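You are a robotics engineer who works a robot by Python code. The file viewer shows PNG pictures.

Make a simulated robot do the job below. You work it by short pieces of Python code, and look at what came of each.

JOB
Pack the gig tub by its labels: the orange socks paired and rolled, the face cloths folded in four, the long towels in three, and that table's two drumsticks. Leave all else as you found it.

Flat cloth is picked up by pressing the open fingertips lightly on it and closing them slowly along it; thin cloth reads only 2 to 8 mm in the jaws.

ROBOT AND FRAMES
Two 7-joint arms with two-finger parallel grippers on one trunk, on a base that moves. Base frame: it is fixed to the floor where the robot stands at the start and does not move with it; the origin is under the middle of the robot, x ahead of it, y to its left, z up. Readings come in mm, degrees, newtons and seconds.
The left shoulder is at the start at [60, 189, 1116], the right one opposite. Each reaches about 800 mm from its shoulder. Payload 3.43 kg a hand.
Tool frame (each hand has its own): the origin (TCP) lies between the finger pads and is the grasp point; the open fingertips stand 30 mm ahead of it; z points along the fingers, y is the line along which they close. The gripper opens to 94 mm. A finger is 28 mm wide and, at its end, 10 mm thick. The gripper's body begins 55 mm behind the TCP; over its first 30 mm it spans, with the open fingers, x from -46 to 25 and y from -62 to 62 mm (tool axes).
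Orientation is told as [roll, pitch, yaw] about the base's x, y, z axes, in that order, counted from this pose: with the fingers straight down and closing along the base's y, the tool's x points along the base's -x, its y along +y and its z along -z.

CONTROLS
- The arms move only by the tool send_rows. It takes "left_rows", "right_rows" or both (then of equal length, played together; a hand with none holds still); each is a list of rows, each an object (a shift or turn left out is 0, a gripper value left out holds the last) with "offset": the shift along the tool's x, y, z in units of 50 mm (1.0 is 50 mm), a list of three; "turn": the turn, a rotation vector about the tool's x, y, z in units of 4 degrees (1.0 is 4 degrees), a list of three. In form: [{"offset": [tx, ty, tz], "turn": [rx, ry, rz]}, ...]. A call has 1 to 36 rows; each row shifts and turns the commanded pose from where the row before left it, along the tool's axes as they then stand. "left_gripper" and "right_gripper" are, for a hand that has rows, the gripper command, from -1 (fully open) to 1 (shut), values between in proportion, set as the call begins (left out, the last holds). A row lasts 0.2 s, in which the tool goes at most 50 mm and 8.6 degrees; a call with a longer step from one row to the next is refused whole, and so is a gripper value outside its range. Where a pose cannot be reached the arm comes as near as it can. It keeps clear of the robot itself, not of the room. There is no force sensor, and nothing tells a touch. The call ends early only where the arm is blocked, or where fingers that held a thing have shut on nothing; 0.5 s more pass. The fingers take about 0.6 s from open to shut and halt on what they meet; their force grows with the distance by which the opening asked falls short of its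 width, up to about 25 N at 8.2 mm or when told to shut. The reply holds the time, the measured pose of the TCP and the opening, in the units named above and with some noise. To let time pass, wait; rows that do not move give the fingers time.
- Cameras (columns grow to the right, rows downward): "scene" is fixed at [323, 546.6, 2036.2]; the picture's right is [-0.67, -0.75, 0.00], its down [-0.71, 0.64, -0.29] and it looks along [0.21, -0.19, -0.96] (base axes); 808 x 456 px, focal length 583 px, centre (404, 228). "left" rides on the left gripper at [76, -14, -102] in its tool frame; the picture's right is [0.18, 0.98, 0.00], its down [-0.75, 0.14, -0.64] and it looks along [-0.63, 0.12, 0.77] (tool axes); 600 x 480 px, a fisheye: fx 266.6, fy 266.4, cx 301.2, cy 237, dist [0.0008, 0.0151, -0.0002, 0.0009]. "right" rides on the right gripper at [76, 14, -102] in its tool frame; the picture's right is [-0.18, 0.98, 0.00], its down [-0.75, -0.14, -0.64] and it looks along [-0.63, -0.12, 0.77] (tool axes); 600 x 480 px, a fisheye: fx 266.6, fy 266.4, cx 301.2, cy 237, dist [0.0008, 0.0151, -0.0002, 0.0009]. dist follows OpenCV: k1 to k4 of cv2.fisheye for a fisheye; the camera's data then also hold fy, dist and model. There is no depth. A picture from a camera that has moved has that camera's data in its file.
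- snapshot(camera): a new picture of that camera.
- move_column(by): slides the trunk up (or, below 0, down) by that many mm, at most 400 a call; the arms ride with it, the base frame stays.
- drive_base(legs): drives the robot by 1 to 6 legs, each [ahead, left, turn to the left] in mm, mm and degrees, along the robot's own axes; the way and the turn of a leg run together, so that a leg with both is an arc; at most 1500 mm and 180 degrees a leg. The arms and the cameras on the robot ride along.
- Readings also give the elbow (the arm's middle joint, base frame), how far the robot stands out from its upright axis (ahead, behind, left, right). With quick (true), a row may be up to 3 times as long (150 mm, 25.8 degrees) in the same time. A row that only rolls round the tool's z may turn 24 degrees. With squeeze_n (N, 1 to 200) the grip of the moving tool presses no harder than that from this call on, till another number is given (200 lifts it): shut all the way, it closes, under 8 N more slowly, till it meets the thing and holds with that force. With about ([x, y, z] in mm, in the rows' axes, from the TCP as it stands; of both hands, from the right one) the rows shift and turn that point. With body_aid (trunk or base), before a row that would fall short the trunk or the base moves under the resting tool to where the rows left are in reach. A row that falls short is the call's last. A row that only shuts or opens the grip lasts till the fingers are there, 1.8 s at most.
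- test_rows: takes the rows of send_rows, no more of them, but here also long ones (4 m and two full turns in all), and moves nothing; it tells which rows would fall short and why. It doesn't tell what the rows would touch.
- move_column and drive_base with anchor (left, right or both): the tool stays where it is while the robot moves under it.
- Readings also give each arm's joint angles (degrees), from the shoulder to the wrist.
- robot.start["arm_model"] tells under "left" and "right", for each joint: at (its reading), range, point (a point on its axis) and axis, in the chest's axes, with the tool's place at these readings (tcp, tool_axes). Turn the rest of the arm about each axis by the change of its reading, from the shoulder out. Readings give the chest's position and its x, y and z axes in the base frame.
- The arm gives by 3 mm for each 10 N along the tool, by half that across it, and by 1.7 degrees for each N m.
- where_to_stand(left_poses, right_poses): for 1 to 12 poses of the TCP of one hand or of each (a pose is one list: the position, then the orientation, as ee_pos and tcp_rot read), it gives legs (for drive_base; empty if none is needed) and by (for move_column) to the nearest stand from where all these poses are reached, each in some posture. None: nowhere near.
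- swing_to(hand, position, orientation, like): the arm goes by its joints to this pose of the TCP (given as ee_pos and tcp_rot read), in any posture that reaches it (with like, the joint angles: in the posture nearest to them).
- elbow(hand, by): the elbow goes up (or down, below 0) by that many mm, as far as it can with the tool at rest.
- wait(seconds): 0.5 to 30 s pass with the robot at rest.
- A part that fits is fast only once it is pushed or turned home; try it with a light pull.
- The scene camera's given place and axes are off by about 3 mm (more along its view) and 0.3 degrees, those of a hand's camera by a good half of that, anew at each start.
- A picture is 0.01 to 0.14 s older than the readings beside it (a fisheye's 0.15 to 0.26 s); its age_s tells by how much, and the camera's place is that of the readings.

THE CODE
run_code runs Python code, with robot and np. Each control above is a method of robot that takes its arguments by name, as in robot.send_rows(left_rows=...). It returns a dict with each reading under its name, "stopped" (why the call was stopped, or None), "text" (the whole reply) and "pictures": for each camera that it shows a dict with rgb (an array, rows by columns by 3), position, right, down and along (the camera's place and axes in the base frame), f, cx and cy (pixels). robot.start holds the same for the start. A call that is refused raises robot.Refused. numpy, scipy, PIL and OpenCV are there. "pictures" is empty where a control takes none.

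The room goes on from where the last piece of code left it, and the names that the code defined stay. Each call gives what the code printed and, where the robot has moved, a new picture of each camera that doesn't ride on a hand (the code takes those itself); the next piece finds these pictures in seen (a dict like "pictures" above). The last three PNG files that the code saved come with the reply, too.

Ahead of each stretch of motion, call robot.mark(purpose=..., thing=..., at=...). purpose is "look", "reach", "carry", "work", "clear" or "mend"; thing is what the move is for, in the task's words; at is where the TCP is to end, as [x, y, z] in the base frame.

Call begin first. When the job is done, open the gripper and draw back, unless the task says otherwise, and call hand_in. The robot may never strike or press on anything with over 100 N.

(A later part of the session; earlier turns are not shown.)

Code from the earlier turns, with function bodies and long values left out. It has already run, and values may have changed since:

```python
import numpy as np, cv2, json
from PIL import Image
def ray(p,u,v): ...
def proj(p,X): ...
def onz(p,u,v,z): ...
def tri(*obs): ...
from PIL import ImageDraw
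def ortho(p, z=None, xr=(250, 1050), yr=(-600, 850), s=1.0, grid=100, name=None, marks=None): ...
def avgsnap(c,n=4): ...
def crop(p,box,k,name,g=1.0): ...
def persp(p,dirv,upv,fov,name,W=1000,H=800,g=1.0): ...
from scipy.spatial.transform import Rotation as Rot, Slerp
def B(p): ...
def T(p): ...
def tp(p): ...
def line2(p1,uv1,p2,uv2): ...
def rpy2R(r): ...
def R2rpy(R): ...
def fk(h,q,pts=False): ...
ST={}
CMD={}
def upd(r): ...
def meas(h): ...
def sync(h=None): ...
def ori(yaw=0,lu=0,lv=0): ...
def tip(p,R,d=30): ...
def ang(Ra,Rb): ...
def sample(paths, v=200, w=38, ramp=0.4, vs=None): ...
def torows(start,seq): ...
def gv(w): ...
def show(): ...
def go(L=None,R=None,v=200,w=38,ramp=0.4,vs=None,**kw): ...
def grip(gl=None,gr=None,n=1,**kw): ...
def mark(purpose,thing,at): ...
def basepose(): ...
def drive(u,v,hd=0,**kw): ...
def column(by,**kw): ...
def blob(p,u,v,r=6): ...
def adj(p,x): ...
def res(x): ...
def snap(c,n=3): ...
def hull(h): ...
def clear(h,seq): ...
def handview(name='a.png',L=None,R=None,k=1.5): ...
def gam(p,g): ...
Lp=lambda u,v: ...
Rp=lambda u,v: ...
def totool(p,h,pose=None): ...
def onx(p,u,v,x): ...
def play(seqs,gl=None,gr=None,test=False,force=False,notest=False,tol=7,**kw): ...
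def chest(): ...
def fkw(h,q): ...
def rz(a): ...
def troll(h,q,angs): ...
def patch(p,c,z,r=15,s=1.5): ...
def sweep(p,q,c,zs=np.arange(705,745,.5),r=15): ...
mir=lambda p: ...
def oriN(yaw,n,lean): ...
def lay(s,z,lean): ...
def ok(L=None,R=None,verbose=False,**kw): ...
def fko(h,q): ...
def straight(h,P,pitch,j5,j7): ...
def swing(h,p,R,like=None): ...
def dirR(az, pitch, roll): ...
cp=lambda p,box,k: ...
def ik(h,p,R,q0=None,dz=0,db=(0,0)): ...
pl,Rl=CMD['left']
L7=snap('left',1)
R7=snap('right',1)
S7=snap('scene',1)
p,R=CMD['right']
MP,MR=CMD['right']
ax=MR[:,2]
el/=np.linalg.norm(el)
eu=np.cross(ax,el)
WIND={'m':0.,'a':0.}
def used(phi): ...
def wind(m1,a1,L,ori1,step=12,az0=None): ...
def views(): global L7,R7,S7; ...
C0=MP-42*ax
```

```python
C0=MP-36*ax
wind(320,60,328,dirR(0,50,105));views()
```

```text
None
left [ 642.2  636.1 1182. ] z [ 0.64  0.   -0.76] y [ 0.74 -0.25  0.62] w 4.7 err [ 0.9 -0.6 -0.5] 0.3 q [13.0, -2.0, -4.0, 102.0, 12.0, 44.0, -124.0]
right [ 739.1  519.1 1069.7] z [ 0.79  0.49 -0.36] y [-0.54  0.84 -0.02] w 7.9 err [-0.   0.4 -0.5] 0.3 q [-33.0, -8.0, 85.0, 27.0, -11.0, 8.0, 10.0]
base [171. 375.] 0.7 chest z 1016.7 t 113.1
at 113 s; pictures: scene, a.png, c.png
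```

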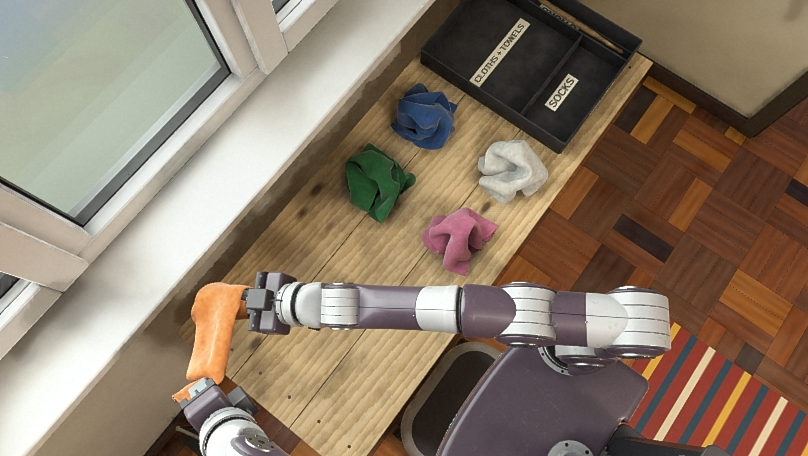

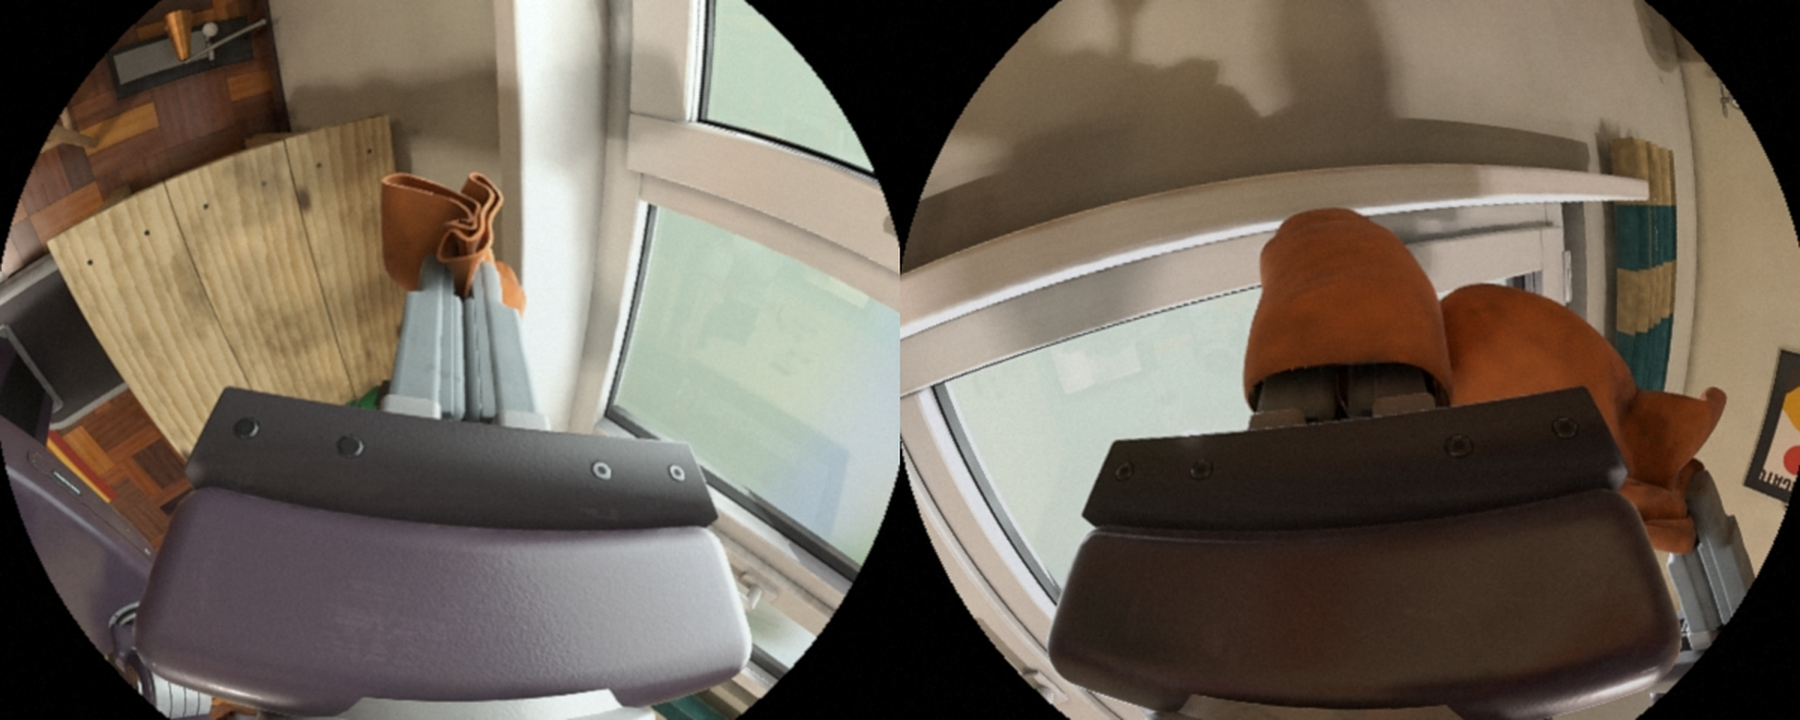

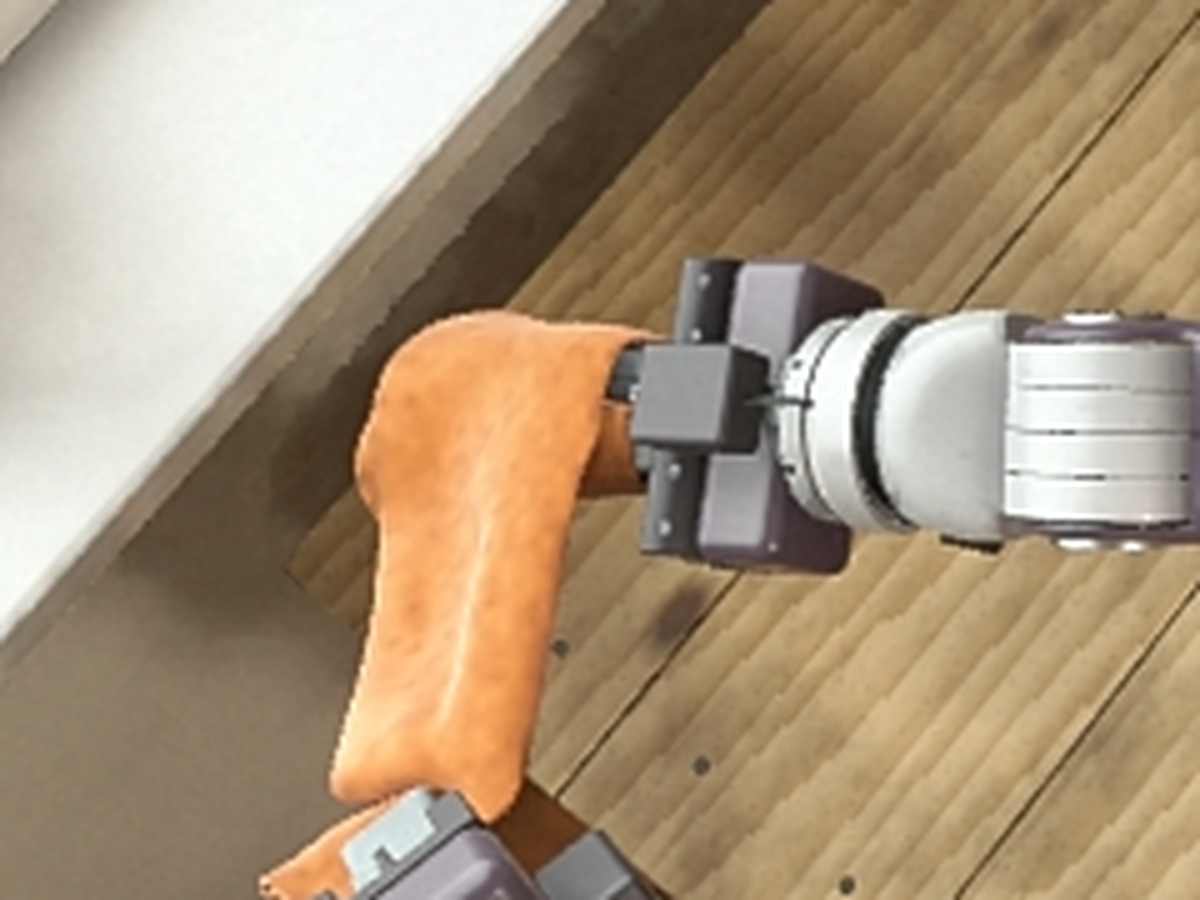

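```python
def boxpts(x,y,z,n=4):
    return np.array(np.meshgrid(np.linspace(*x,n),np.linspace(*y,n+3),np.linspace(*z,n))).reshape(3,-1).T
def handpts(h,w=10):
    s=-1 if h=='left' else 1
    return np.vstack([boxpts((-14,14),(-w/2-14,w/2+14),(-55,30)),boxpts((-20,25),(-62,62),(-120,-55)),boxpts((-50,-20),(-20,20),(-105,-65)),boxpts((62,98),(14*s-16,14*s+16),(-128,-92)),boxpts((-30,30),(-30,30),(-235,-120))])
from scipy.spatial import cKDTree
def gap(Lp,Rp,wl=10,wr=10):
    a=Lp[0]+handpts('left',wl)@Lp[1].T;b=Rp[0]+handpts('right',wr)@Rp[1].T
    return round(float(cKDTree(a).query(b)[0].min()))
def tg(m,a,L): return C0+(L-used(36+m+a))*(np.cos(np.radians(a))*eu+np.sin(np.radians(a))*el)
for m,a,az in [(385,75,-12),(400,85,-20),(420,90,-25)]:
    print(m,a,[gap(tip(tg(m,a,330),dirR(az,48,100)),(MP,MR@rz(x))) for x in (m-30,m,m+30,m+60)])
wind(400,82,330,dirR(-18,48,100));views()
```

```text
385 75 [46, 52, 38, 42]
400 85 [35, 33, 31, 43]
420 90 [32, 21, 27, 16]
None
left [ 637.4  604.5 1119.8] z [ 0.64 -0.21 -0.74] y [ 0.64 -0.38  0.66] w 4.8 err [ 0.6 -0.9 -0.5] 0.4 q [16.0, -4.0, 3.0, 112.0, 37.0, 38.0, -157.0]
right [ 738.9  518.8 1070.2] z [ 0.79  0.49 -0.36] y [0.19 0.36 0.91] w 7.9 err [-0.2  0.1  0. ] 0.5 q [-33.0, -8.0, 88.0, 23.0, -11.0, 8.0, 90.0]
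base [171. 375.] 0.7 chest z 1018.5 t 115.4
at 116 s; pictures: scene, a.png, c.png
```

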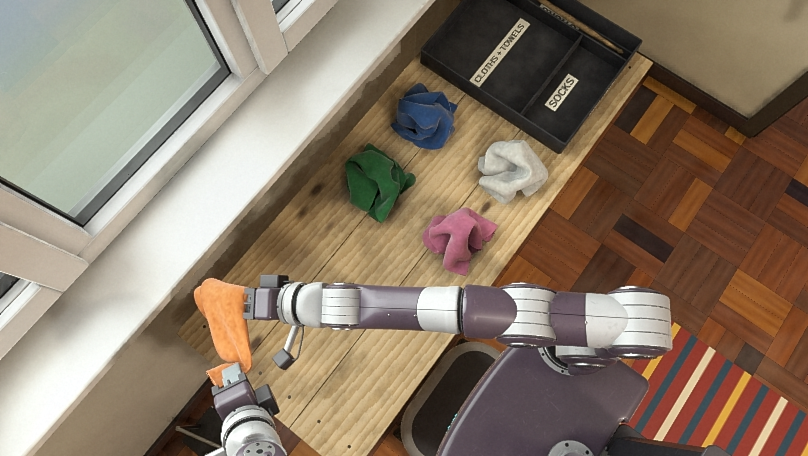

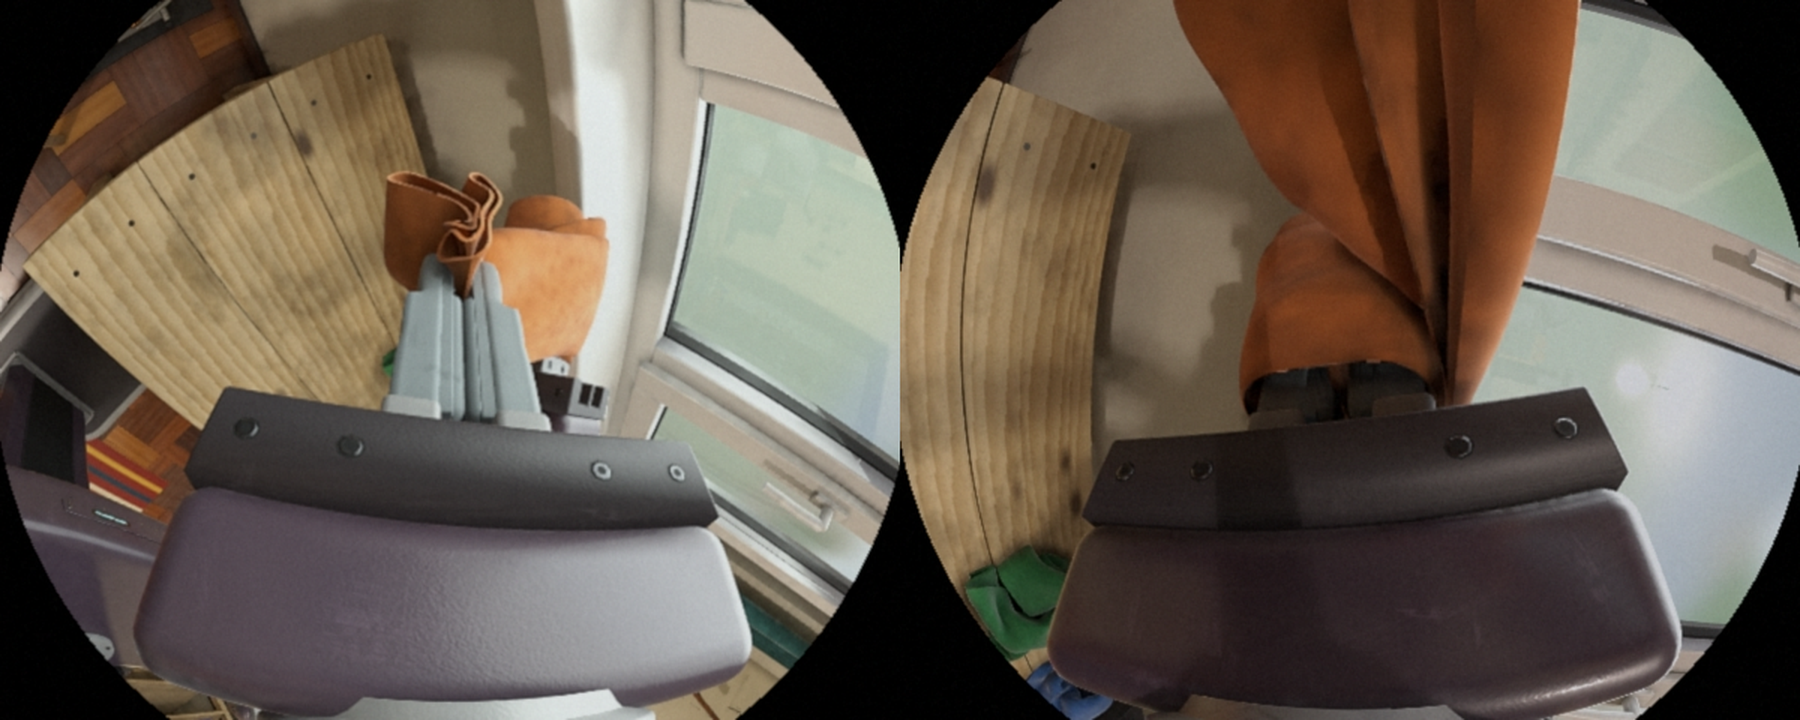

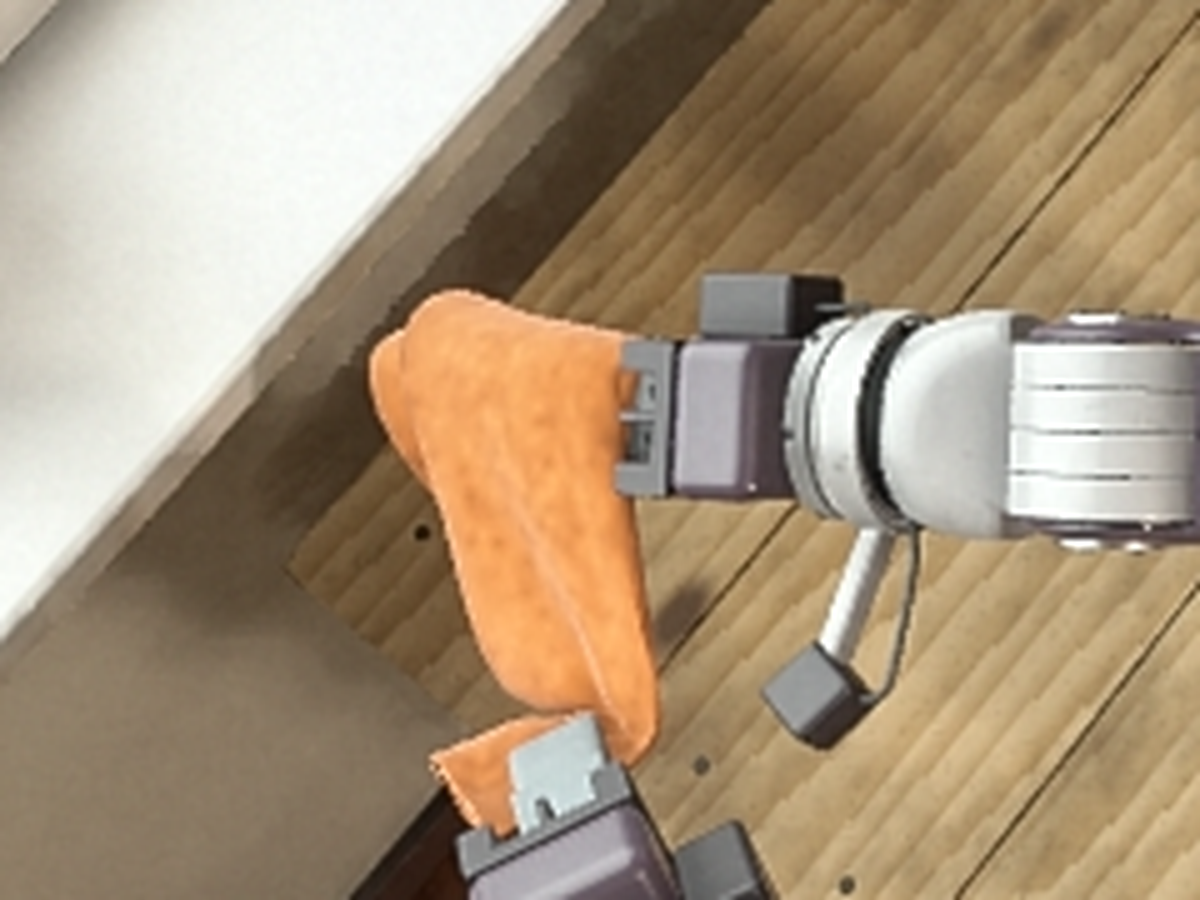

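```python
pl,Rl=CMD['left']
Wl=[(pl+[4,-10,-14],Rl),(pl+[4,-10,-14]-Rl[:,2]*15,Rl),(pl-Rl[:,2]*60+el*25+[0,0,-15],Rl)]
mark('clear','orange socks',Wl[-1][0])
go(L=Wl[:1],v=50)
go(L=Wl[1:],vs=[20,70],gl=30)
show();views()
```

```text
left [ 586.4  638.1 1149.4] z [ 0.64 -0.21 -0.74] y [ 0.64 -0.38  0.66] w 29.6 err [ 1.  -0.9 -0.4] 0.4 q [26.0, -10.0, 1.0, 114.0, 38.0, 50.0, -163.0]
right [ 738.3  518.8 1069.4] z [ 0.79  0.49 -0.36] y [0.19 0.36 0.91] w 7.9 err [-0.8  0.1 -0.8] 0.4 q [-33.0, -8.0, 88.0, 24.0, -10.0, 8.0, 89.0]
base [171. 375.] 0.7 chest z 1018.5 t 119.6
at 121 s; pictures: scene, a.png, c.png
```

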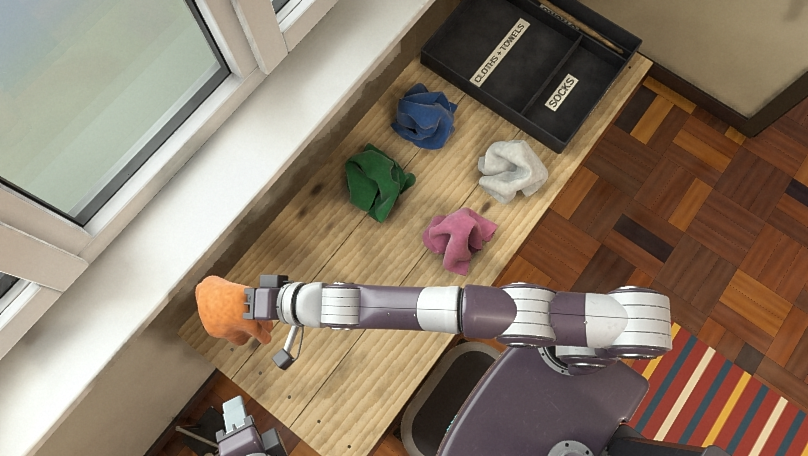

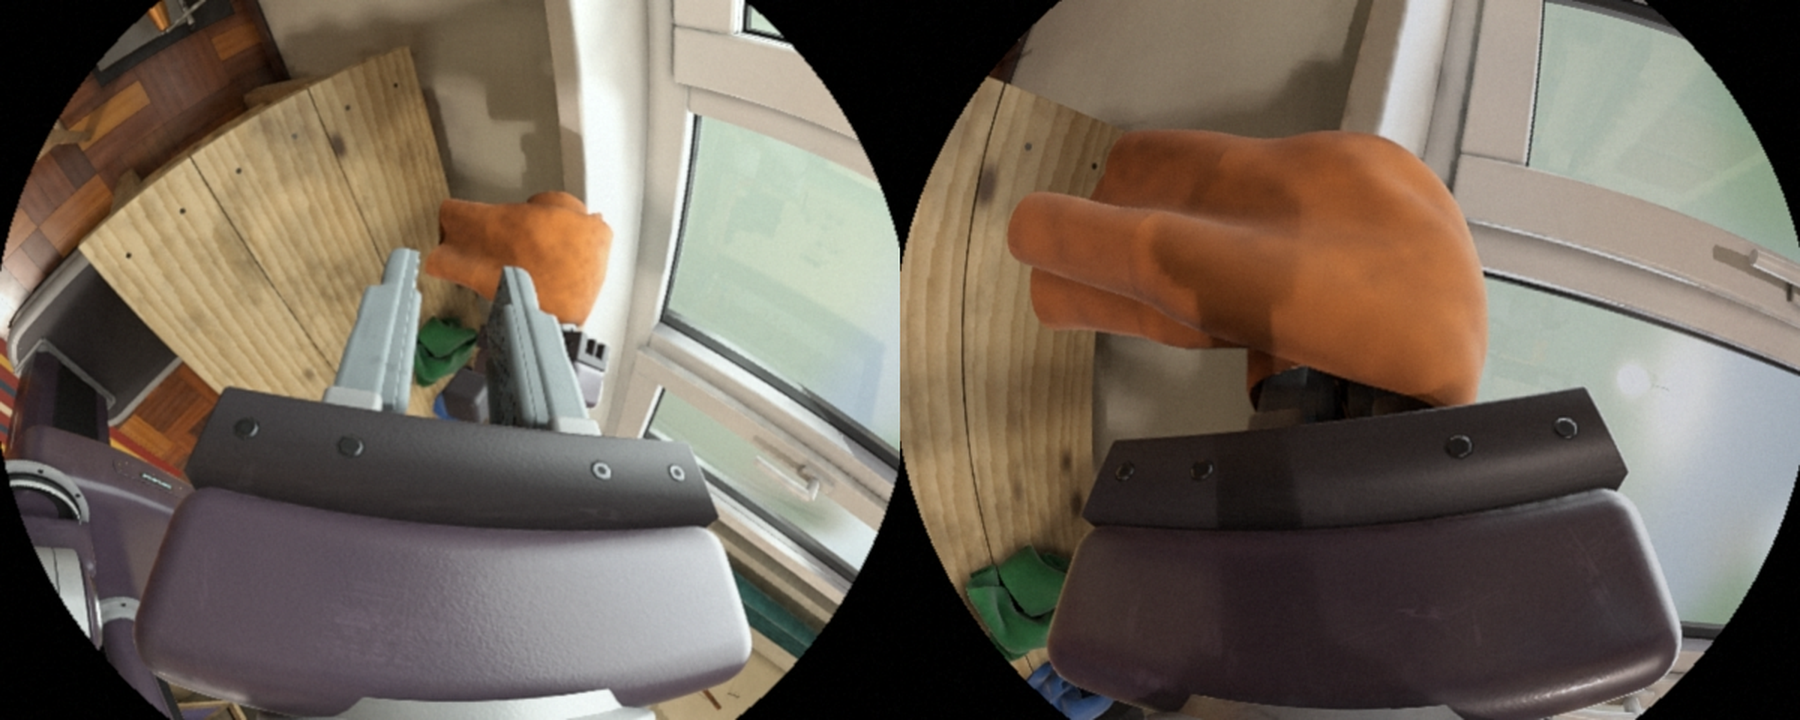

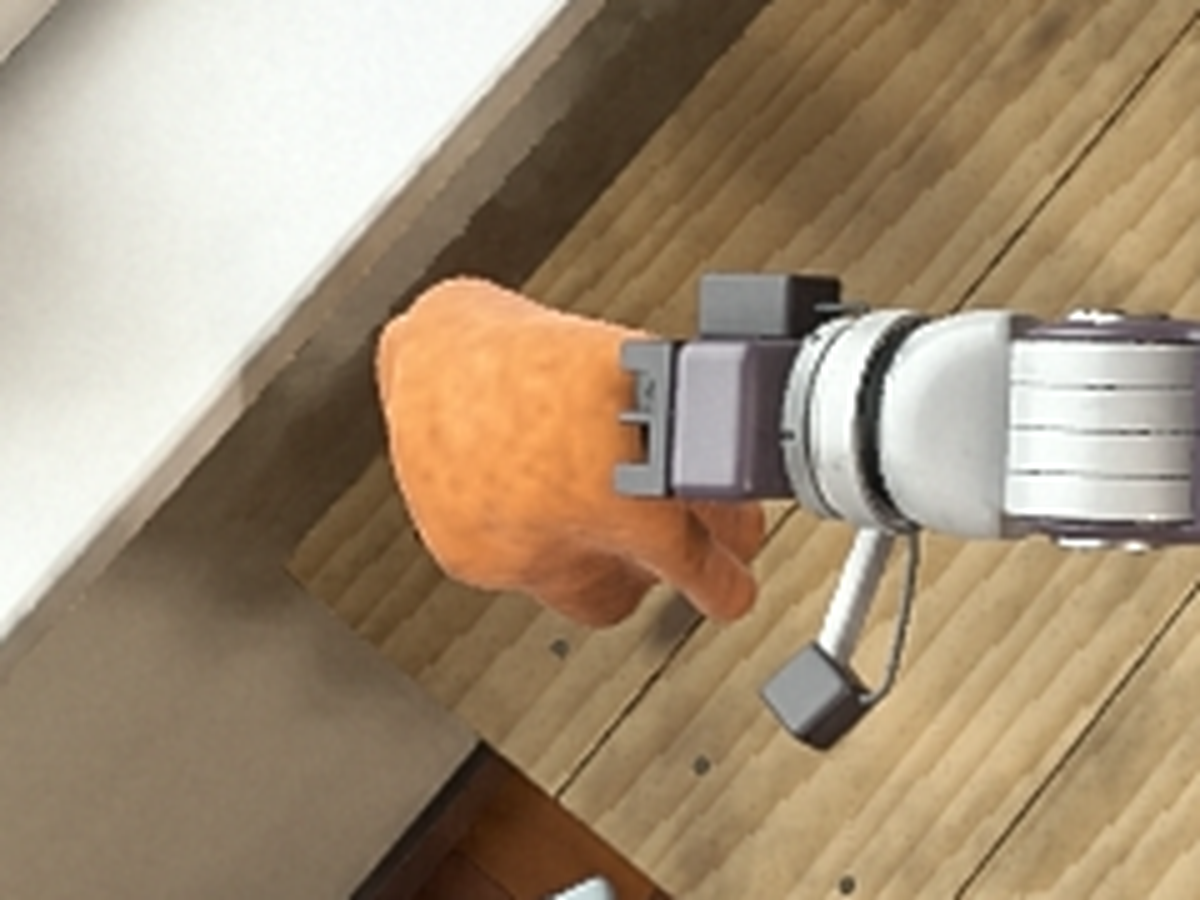

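```python
az0=np.degrees(np.arctan2(ax[1],ax[0]));print(az0)
roll_now=Rot.from_matrix(dirR(az0,21,0).T@CMD['right'][1]).as_rotvec()[2]*57.3;print(roll_now)
MP2=np.array([640,441.,885]);MR2=dirR(az0,10,roll_now+35);ax2=MR2[:,2]
G=MP2+42*ax2;RG=ori(az0-180)
Wl=[((620,560,1080),ori(az0-165,12,-8)),(G+[0,0,95],RG)]
Wr=[((690,480,975),dirR(az0,17,roll_now+20)),(MP2,MR2)]
print(ik('left',G,RG),ik('right',MP2,MR2),gap((G,RG),(MP2,MR2),94,10),gap(Wl[0],Wr[0],94,10))
g=ok(L=Wl,R=Wr,verbose=True,v=110,w=25);print(g)
if g:
    mark('reach','orange socks',G)
    go(L=Wl,R=Wr,v=110,w=25,gl=94,tol=10);show();views()
```

```text
32.04865546492591
78.79465781274776
(array([ -14.,   36.,    8.,   87.,    0.,   49., -135.]), 0.0) (array([-31., -11.,  95.,  72.,  -1., -55., 114.]), 0.0) 3 33
left hand would fall short: row 6, 7, 8, 14, 15 (row 6: joint 6 at its end (1 is at the shoulder); short by 12.0 mm and 3.0 degrees; the last pose is in reach with the trunk moved by 250.0 mm; with body_aid the robot looks for a place from which the rows are in reach)
False
at 121 s; pictures: scene
```

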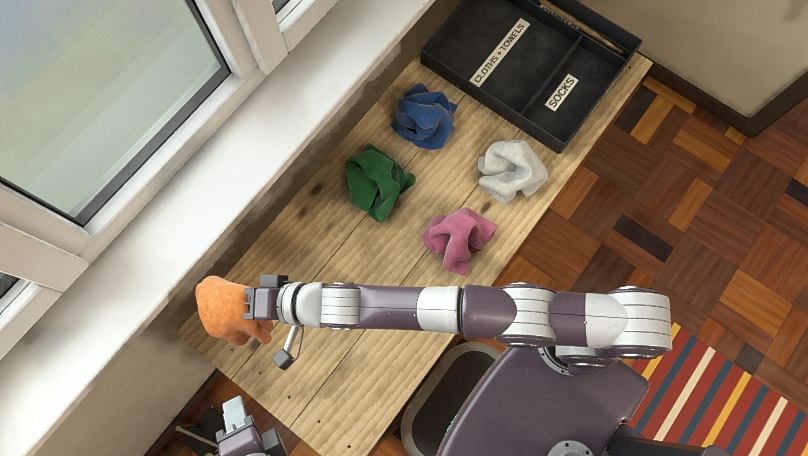

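```python
def handpts(h,w=10):
    s=-1 if h=='left' else 1
    return np.vstack([boxpts((-14,14),(-w/2-14,-w/2),(-55,30)),boxpts((-14,14),(w/2,w/2+14),(-55,30)),boxpts((-20,25),(-62,62),(-120,-55)),boxpts((-50,-20),(-20,20),(-105,-65)),boxpts((62,98),(14*s-16,14*s+16),(-128,-92)),boxpts((-30,30),(-30,30),(-235,-120))])
MP2=np.array([630,435.,870]);MR2=dirR(az0,10,roll_now+25);ax2=MR2[:,2]
G=MP2+44*ax2;RG=ori(az0-180,-25*el[0],-25*el[1])
Wl=[((600,580,1050),ori(az0-160,30,-18)),(G-RG[:,2]*105,RG)]
Wr=[((685,478,968),dirR(az0,17,roll_now+14)),(MP2,MR2)]
print(ik('left',G,RG),ik('right',MP2,MR2),gap((G,RG),(MP2,MR2),94,10),gap(Wl[0],Wr[0],94,10))
g=ok(L=Wl+[(G,RG)],R=Wr+Wr[-1:],verbose=True,v=110,w=25);print(g)
if g:
    mark('reach','orange socks',G)
    go(L=Wl,R=Wr,v=110,w=25,gl=94,tol=10);show();views()
```

```text
(array([  -6.,    8.,   53.,   75.,   37.,   34., -172.]), 0.0) (array([-31.,  -9.,  95.,  74.,  -1., -59., 104.]), 0.0) 25 52
True
OFF time: 122.1
left_ee_pos: [466.4, 710.1, 1096.0]
left_tcp_rot: [38.1, 5.2, -110.2]
left_grip_width: 94.0
left_joint angles: [20.8, -8.4, 4.0, 117.2, 38.8, 45.2, -166.7]
left_elbow: [119.1, 598.8, 1330.0]
right_ee_pos: [612.3, 630.0, 1033.7]
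right_tcp_rot: [70.2, -5.9, -44.5]
right_grip_width: 7.9
right_joint angles: [-32.6, -16.1, 95.8, 29.4, -49.2, 0.7, 133.2]
right_elbow: [278.9, 311.0, 1158.9]
right hand out of reach, approached as far as the arm can: row 4 (row 4: joint 2, 3 at its end (1 is at the shoulder); short by 22.0 mm and 3.0 degrees)
left joints allow a turn about the tool's z of: 
left [ 591.2  610.1 1096. ] z [ 0.57 -0.26 -0.78] y [ 0.65 -0.45  0.61] w 94.0 err [-52.  114.5 138.5] 29.8 q [21.0, -8.0, 4.0, 117.0, 39.0, 45.0, -167.0]
right [ 719.5  504.1 1033.7] z [ 0.79  0.51 -0.34] y [0.22 0.27 0.94] w 7.9 err [ 89.5  69.1 163.7] 22.4 q [-33.0, -16.0, 96.0, 29.0, -49.0, 1.0, 133.0]
base [171. 375.] 0.7 chest z 1011.9 t 122.1
Traceback (most recent call last):
  File "code60", line 12, in <module>
    go(L=Wl,R=Wr,v=110,w=25,gl=94,tol=10);show();views()
    ~~^^^^^^^^^^^^^^^^^^^^^^^^^^^^^^^^^^^
  File "code7", line 82, in go
    return play(sample(paths,v,w,ramp,vs),**kw)
  File "code23", line 24, in play
    print('OFF',r['text'][:600]);show();sync();raise Exception('off')
                                               ^^^^^^^^^^^^^^^^^^^^^^
Exception: off
at 123 s; pictures: scene
```

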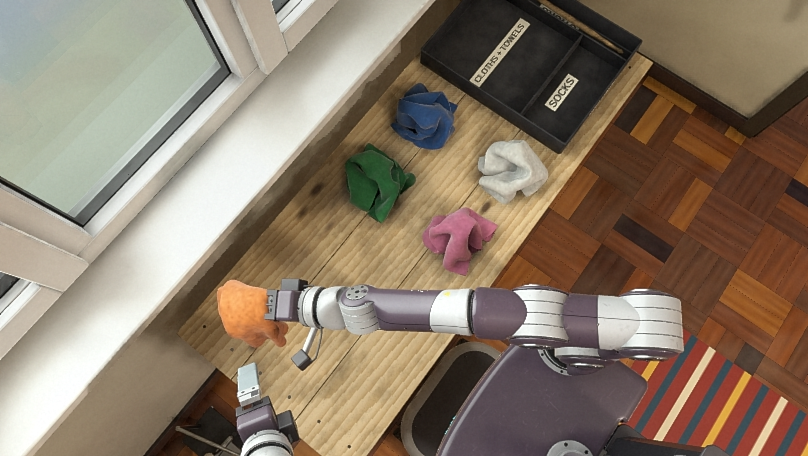

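```python
qt,e=ik('right',MP2,MR2,q0=[-31,-5,85,80,0,-59,104]);print(qt,e)
mark('carry','orange socks',MP2)
swing('right',MP2,MR2,qt);show()
Wl=[(G-RG[:,2]*105,RG)]
g=ok(L=Wl+[(G,RG)],verbose=True,v=110,w=25);print(g)
if g:
    mark('reach','orange socks',G)
    go(L=Wl,v=120,w=25,gl=94);show()
views()
```

```text
[-31.  -5.  87.  80.  -0. -62. 104.] 0.0
Traceback (most recent call last):
  File "code61", line 3, in <module>
    swing('right',MP2,MR2,qt);show()
    ~~~~~^^^^^^^^^^^^^^^^^^^^
  File "code41", line 3, in swing
    r=upd(robot.swing_to(hand=h,position=B(p).tolist(),orientation=R2rpy(RT@R).tolist(),**kw));sync(h)
          ~~~~~~~~~~~~~~^^^^^^^^^^^^^^^^^^^^^^^^^^^^^^^^^^^^^^^^^^^^^^^^^^^^^^^^^^^^^^^^^^^^^
Refused: it found no way there; nothing moved
at 123 s; pictures: scene
```

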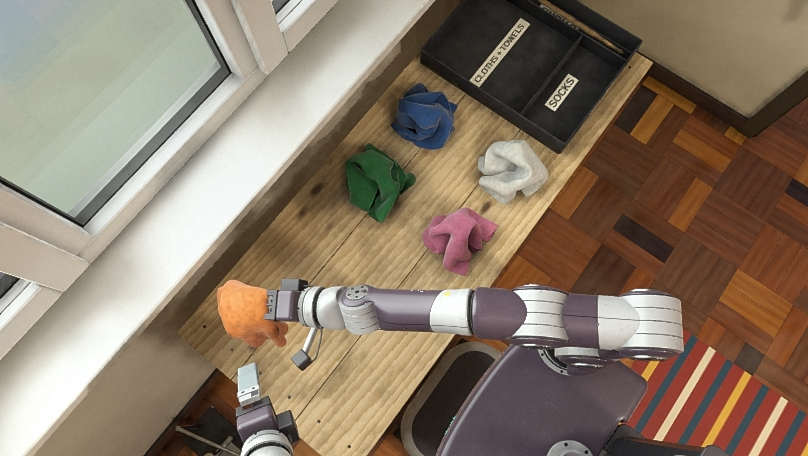

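```python
def jpath(h,qs,n=6):
    q0=np.array(ST[h+'_joint angles'],float);out=[]
    for q1 in qs:
        for t in np.linspace(0,1,n+1)[1:]: out.append(fko(h,q0+(np.array(q1)-q0)*t))
        q0=np.array(q1,float)
    return out
Wr=jpath('right',[[-32,-12,88,55,-35,-22,126],qt],3)
for p,R in Wr: print(p.round(),R[:,2].round(2),gap(CMD['left'],(p,R),94,10))
Wr[-1]=(MP2,MR2)
g=ok(R=Wr,verbose=True,v=110,w=25);print(g)
if g:
    mark('carry','orange socks',MP2)
    go(R=Wr,v=110,w=25,tol=10);show()
    Wl=[(G-RG[:,2]*105,RG)]
    g=ok(L=Wl+[(G,RG)],verbose=True,v=110,w=25);print(g)
    if g:
        mark('reach','orange socks',G)
        go(L=Wl,v=120,w=25,gl=94);show()
    views()
```

```text
[703. 514. 998.] [ 0.74  0.57 -0.36] 61
[686. 518. 968.] [ 0.69  0.63 -0.37] 72
[667. 518. 942.] [ 0.65  0.67 -0.37] 85
[651. 507. 914.] [ 0.66  0.69 -0.3 ] 113
[642. 479. 892.] [ 0.74  0.64 -0.22] 145
[633. 434. 874.] [ 0.84  0.51 -0.16] 184
True
left [ 590.7  610.1 1096.4] z [ 0.57 -0.26 -0.78] y [ 0.64 -0.45  0.62] w 94.0 err [-0.5 -0.   0.4] 0.1 q [21.0, -11.0, 10.0, 114.0, 39.0, 45.0, -166.0]
right [629.8 435.2 869.9] z [ 0.83  0.52 -0.18] y [ 0.27 -0.11  0.96] w 7.9 err [-0.2  0.2 -0.1] 0.2 q [-31.0, -3.0, 87.0, 79.0, -0.0, -63.0, 104.0]
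base [171. 375.] 0.7 chest z 1013.7 t 125.6
True
left [643.2 495.8 957.4] z [ 0.22 -0.35 -0.91] y [ 0.48 -0.77  0.42] w 94.0 err [ 0.   0.2 -0.1] 0.4 q [-0.0, 11.0, 17.0, 102.0, 33.0, 41.0, -172.0]
right [630.  434.7 869.9] z [ 0.83  0.52 -0.18] y [ 0.27 -0.11  0.96] w 7.9 err [ 0.  -0.3 -0.1] 0.2 q [-31.0, -4.0, 87.0, 79.0, -1.0, -63.0, 104.0]
base [171. 375.] 0.7 chest z 1013.7 t 129.8
at 130 s; pictures: scene, a.png, c.png
```

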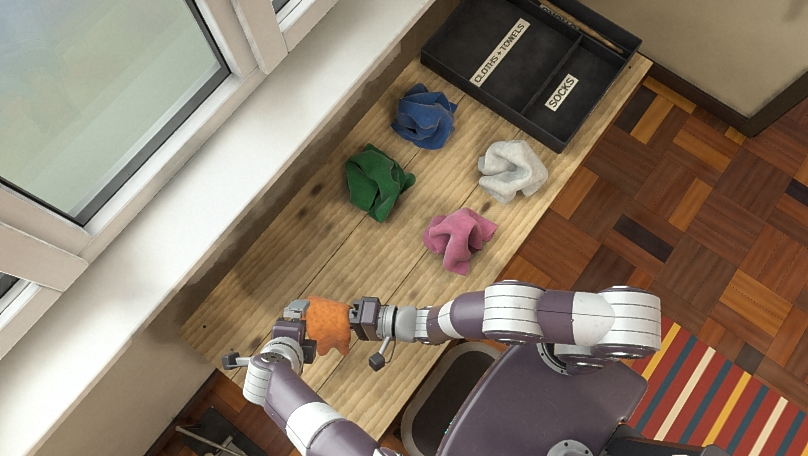

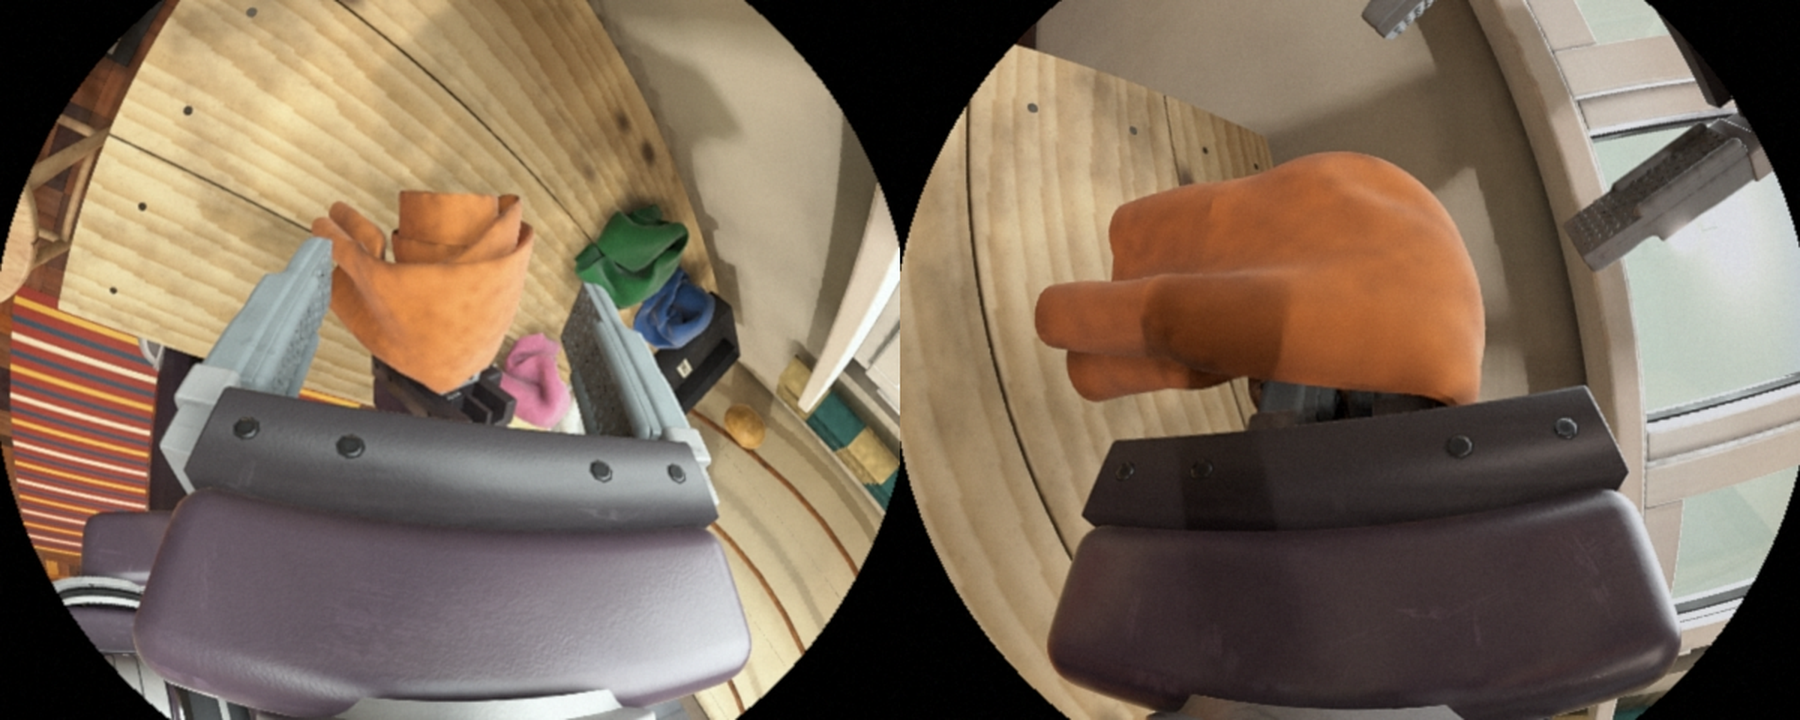

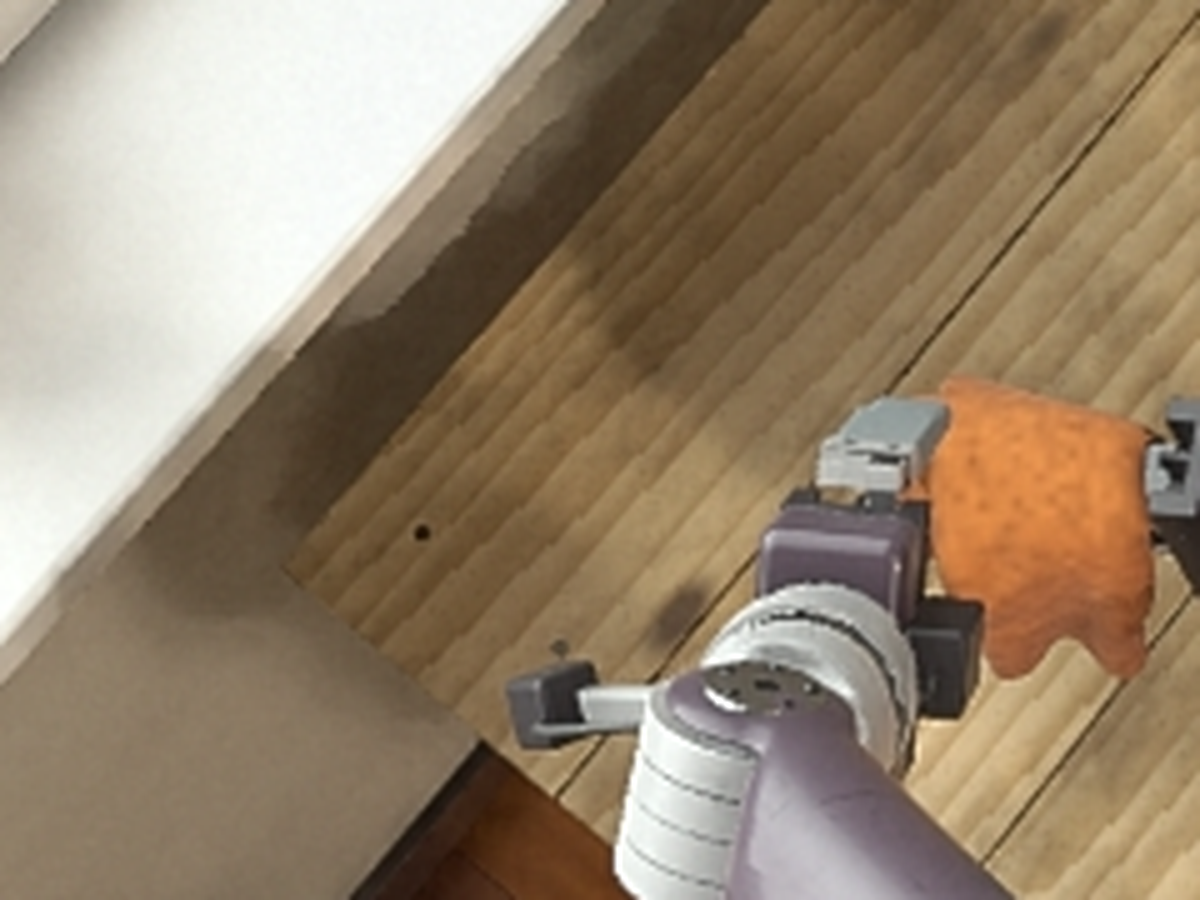

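```python
def overlay(p,box,k,name,pts,g=1.0):
    a=(255*(p['rgb']/255.)**g).astype(np.uint8);im=Image.fromarray(a).crop(box);im=im.resize((int(im.width*k),int(im.height*k)),Image.LANCZOS);d=ImageDraw.Draw(im)
    for lab,X in pts:
        u,v=proj(p,X);u=(u+.5-box[0])*k;v=(v+.5-box[1])*k;d.ellipse([u-3,v-3,u+3,v+3],outline=(0,255,255));d.text((u+5,v-5),str(lab),fill=(0,0,255))
    im.save(name)
pr,Rr_=meas('right');eu2=np.cross(Rr_[:,2],el)
pts=[(z,pr+z*Rr_[:,2]) for z in(-30,0,30,50,70)]+[(f'top{z}',pr+z*Rr_[:,2]+30*eu2) for z in (-40,0,30,50)]+[(f'L{z}',pr+z*Rr_[:,2]+42*el) for z in (-30,0,30,50)]
overlay(L7,(180,100,400,290),6,'a.png',pts)
overlay(S7,(270,280,400,390),8,'b.png',pts)
```

```text
at 130 s; pictures: a.png, b.png
```

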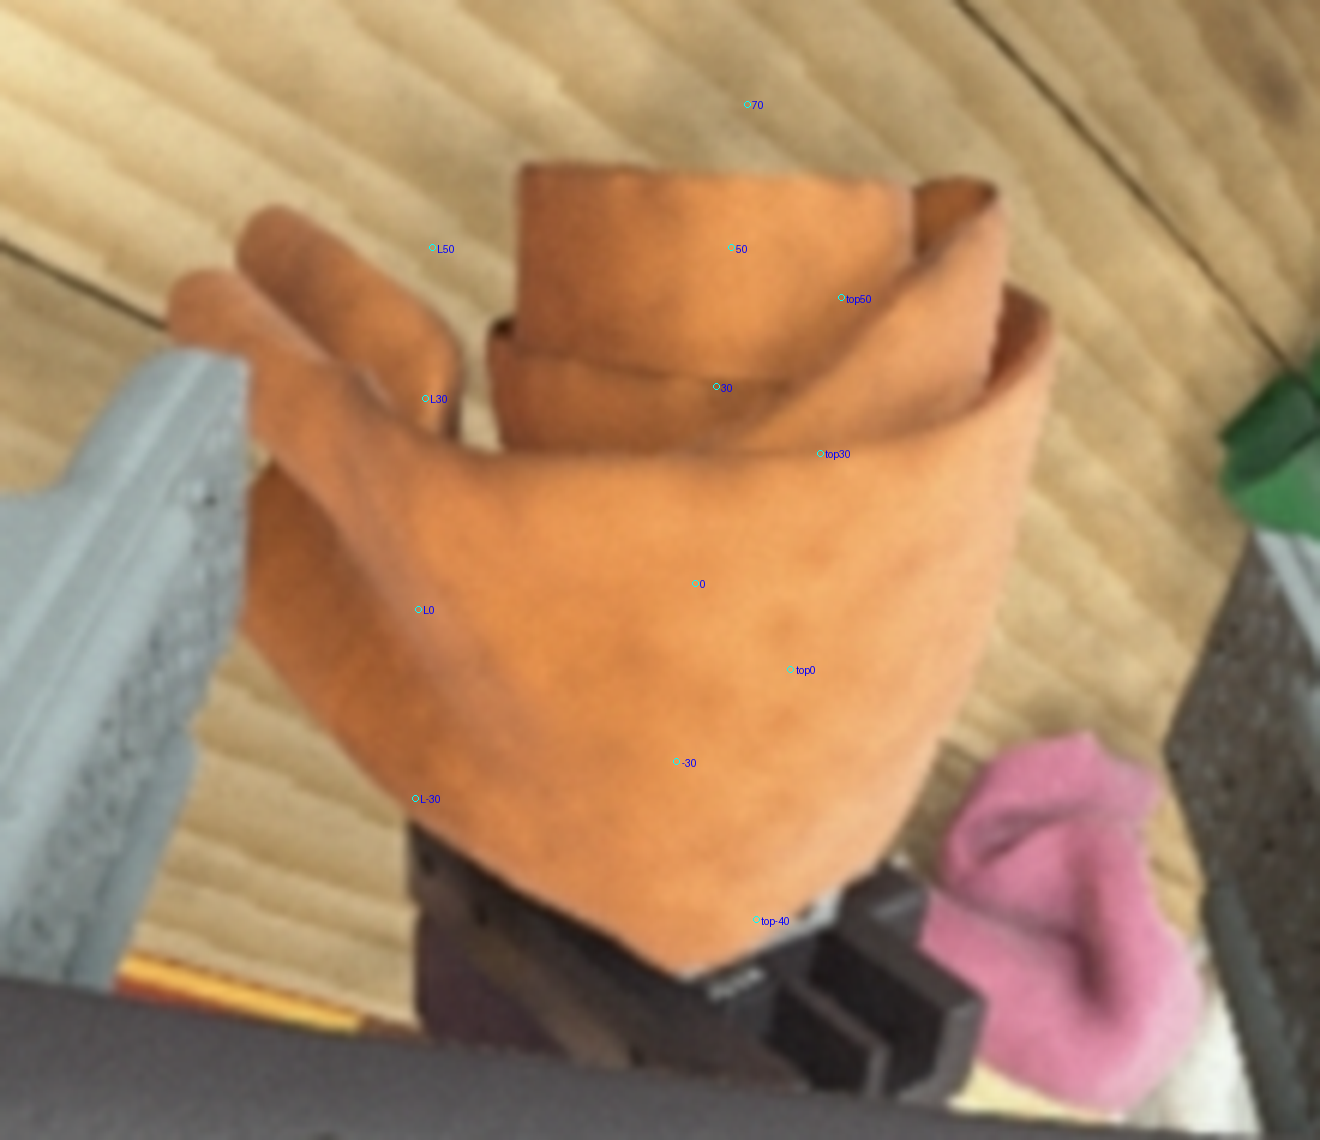

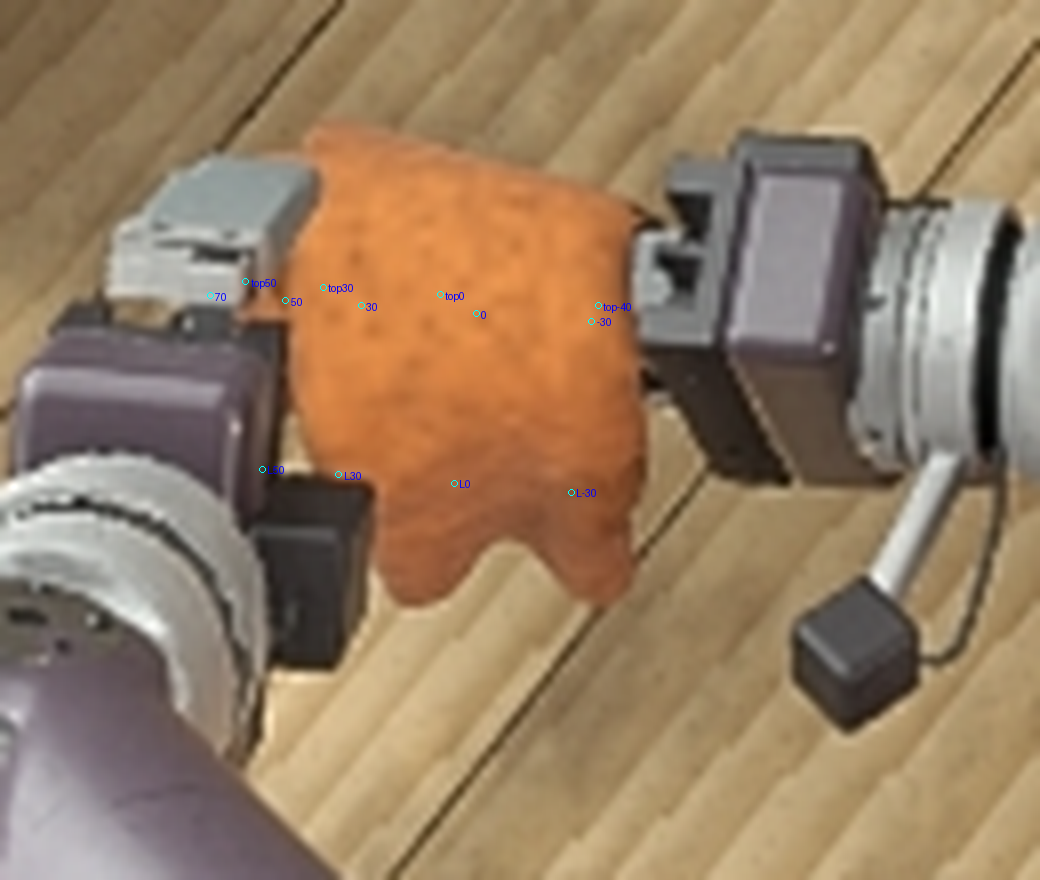

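```python
l=cp(L7,(180,100),6);s_=cp(S7,(270,280),8)
G=pr+26*Rr_[:,2]
Lt=totool(L7,'left',(G,RG))
for uv in [(1052,320),(1020,480),(1000,195),(440,445),(330,530),(520,165)]:
    print(uv,onz(Lt,*l(*uv)[1:],0).round(),onz(Lt,*l(*uv)[1:],-15).round())
X=tri(l(1050,312),s_(320,124));print(X,(RG.T@(X[0]-G)).round())
X=tri(l(180,285),s_(410,603));print('tail',X,(RG.T@(X[0]-G)).round(),X[0]-pr)
```

```text
(1052, 320) [24. 43.  0.] [ 29.  39. -15.]
(1020, 480) [-2. 46.  0.] [  5.  41. -15.]
(1000, 195) [40. 31.  0.] [ 44.  28. -15.]
(440, 445) [-11. -38.  -0.] [ -4. -36. -15.]
(330, 530) [-28. -53.   0.] [-19. -50. -15.]
(520, 165) [ 32. -31.   0.] [ 36. -30. -15.]
(array([692. , 421.7, 875.1]), [1.7, 1.7]) [20. 44. 10.]
tail (array([610.5, 499.8, 793.5]), [1.4, 1.4]) [ -8. -90.  37.] [-19.52272312  65.05393809 -76.4       ]
at 130 s; pictures: none, as the robot has not moved
```

```python
G=pr+26*Rr_[:,2]+RG[:,1]*1
print(gap((G,RG),CMD['right'],50,10))
mark('reach','orange socks',G)
go(L=[(G-RG[:,2]*70,RG),(G,RG)],vs=[70,50])
handview('b.png')
grip(gl=0,squeeze_n=6)
show();views()
```

```text
5
left [652.5 447.9 865.4] z [ 0.23 -0.35 -0.91] y [ 0.48 -0.77  0.42] w 64.7 err [ 0.3  0.3 -0.4] 0.3 q [-8.0, 8.0, 47.0, 84.0, 39.0, 31.0, -173.0]
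right [629.7 435.1 869.8] z [ 0.83  0.53 -0.18] y [ 0.27 -0.11  0.96] w 7.8 err [-0.3  0.1 -0.2] 0.4 q [-31.0, -3.0, 86.0, 81.0, -1.0, -63.0, 104.0]
base [171. 375.] 0.7 chest z 1012.2 t 135.5
at 136 s; pictures: scene, b.png, a.png, c.png
```

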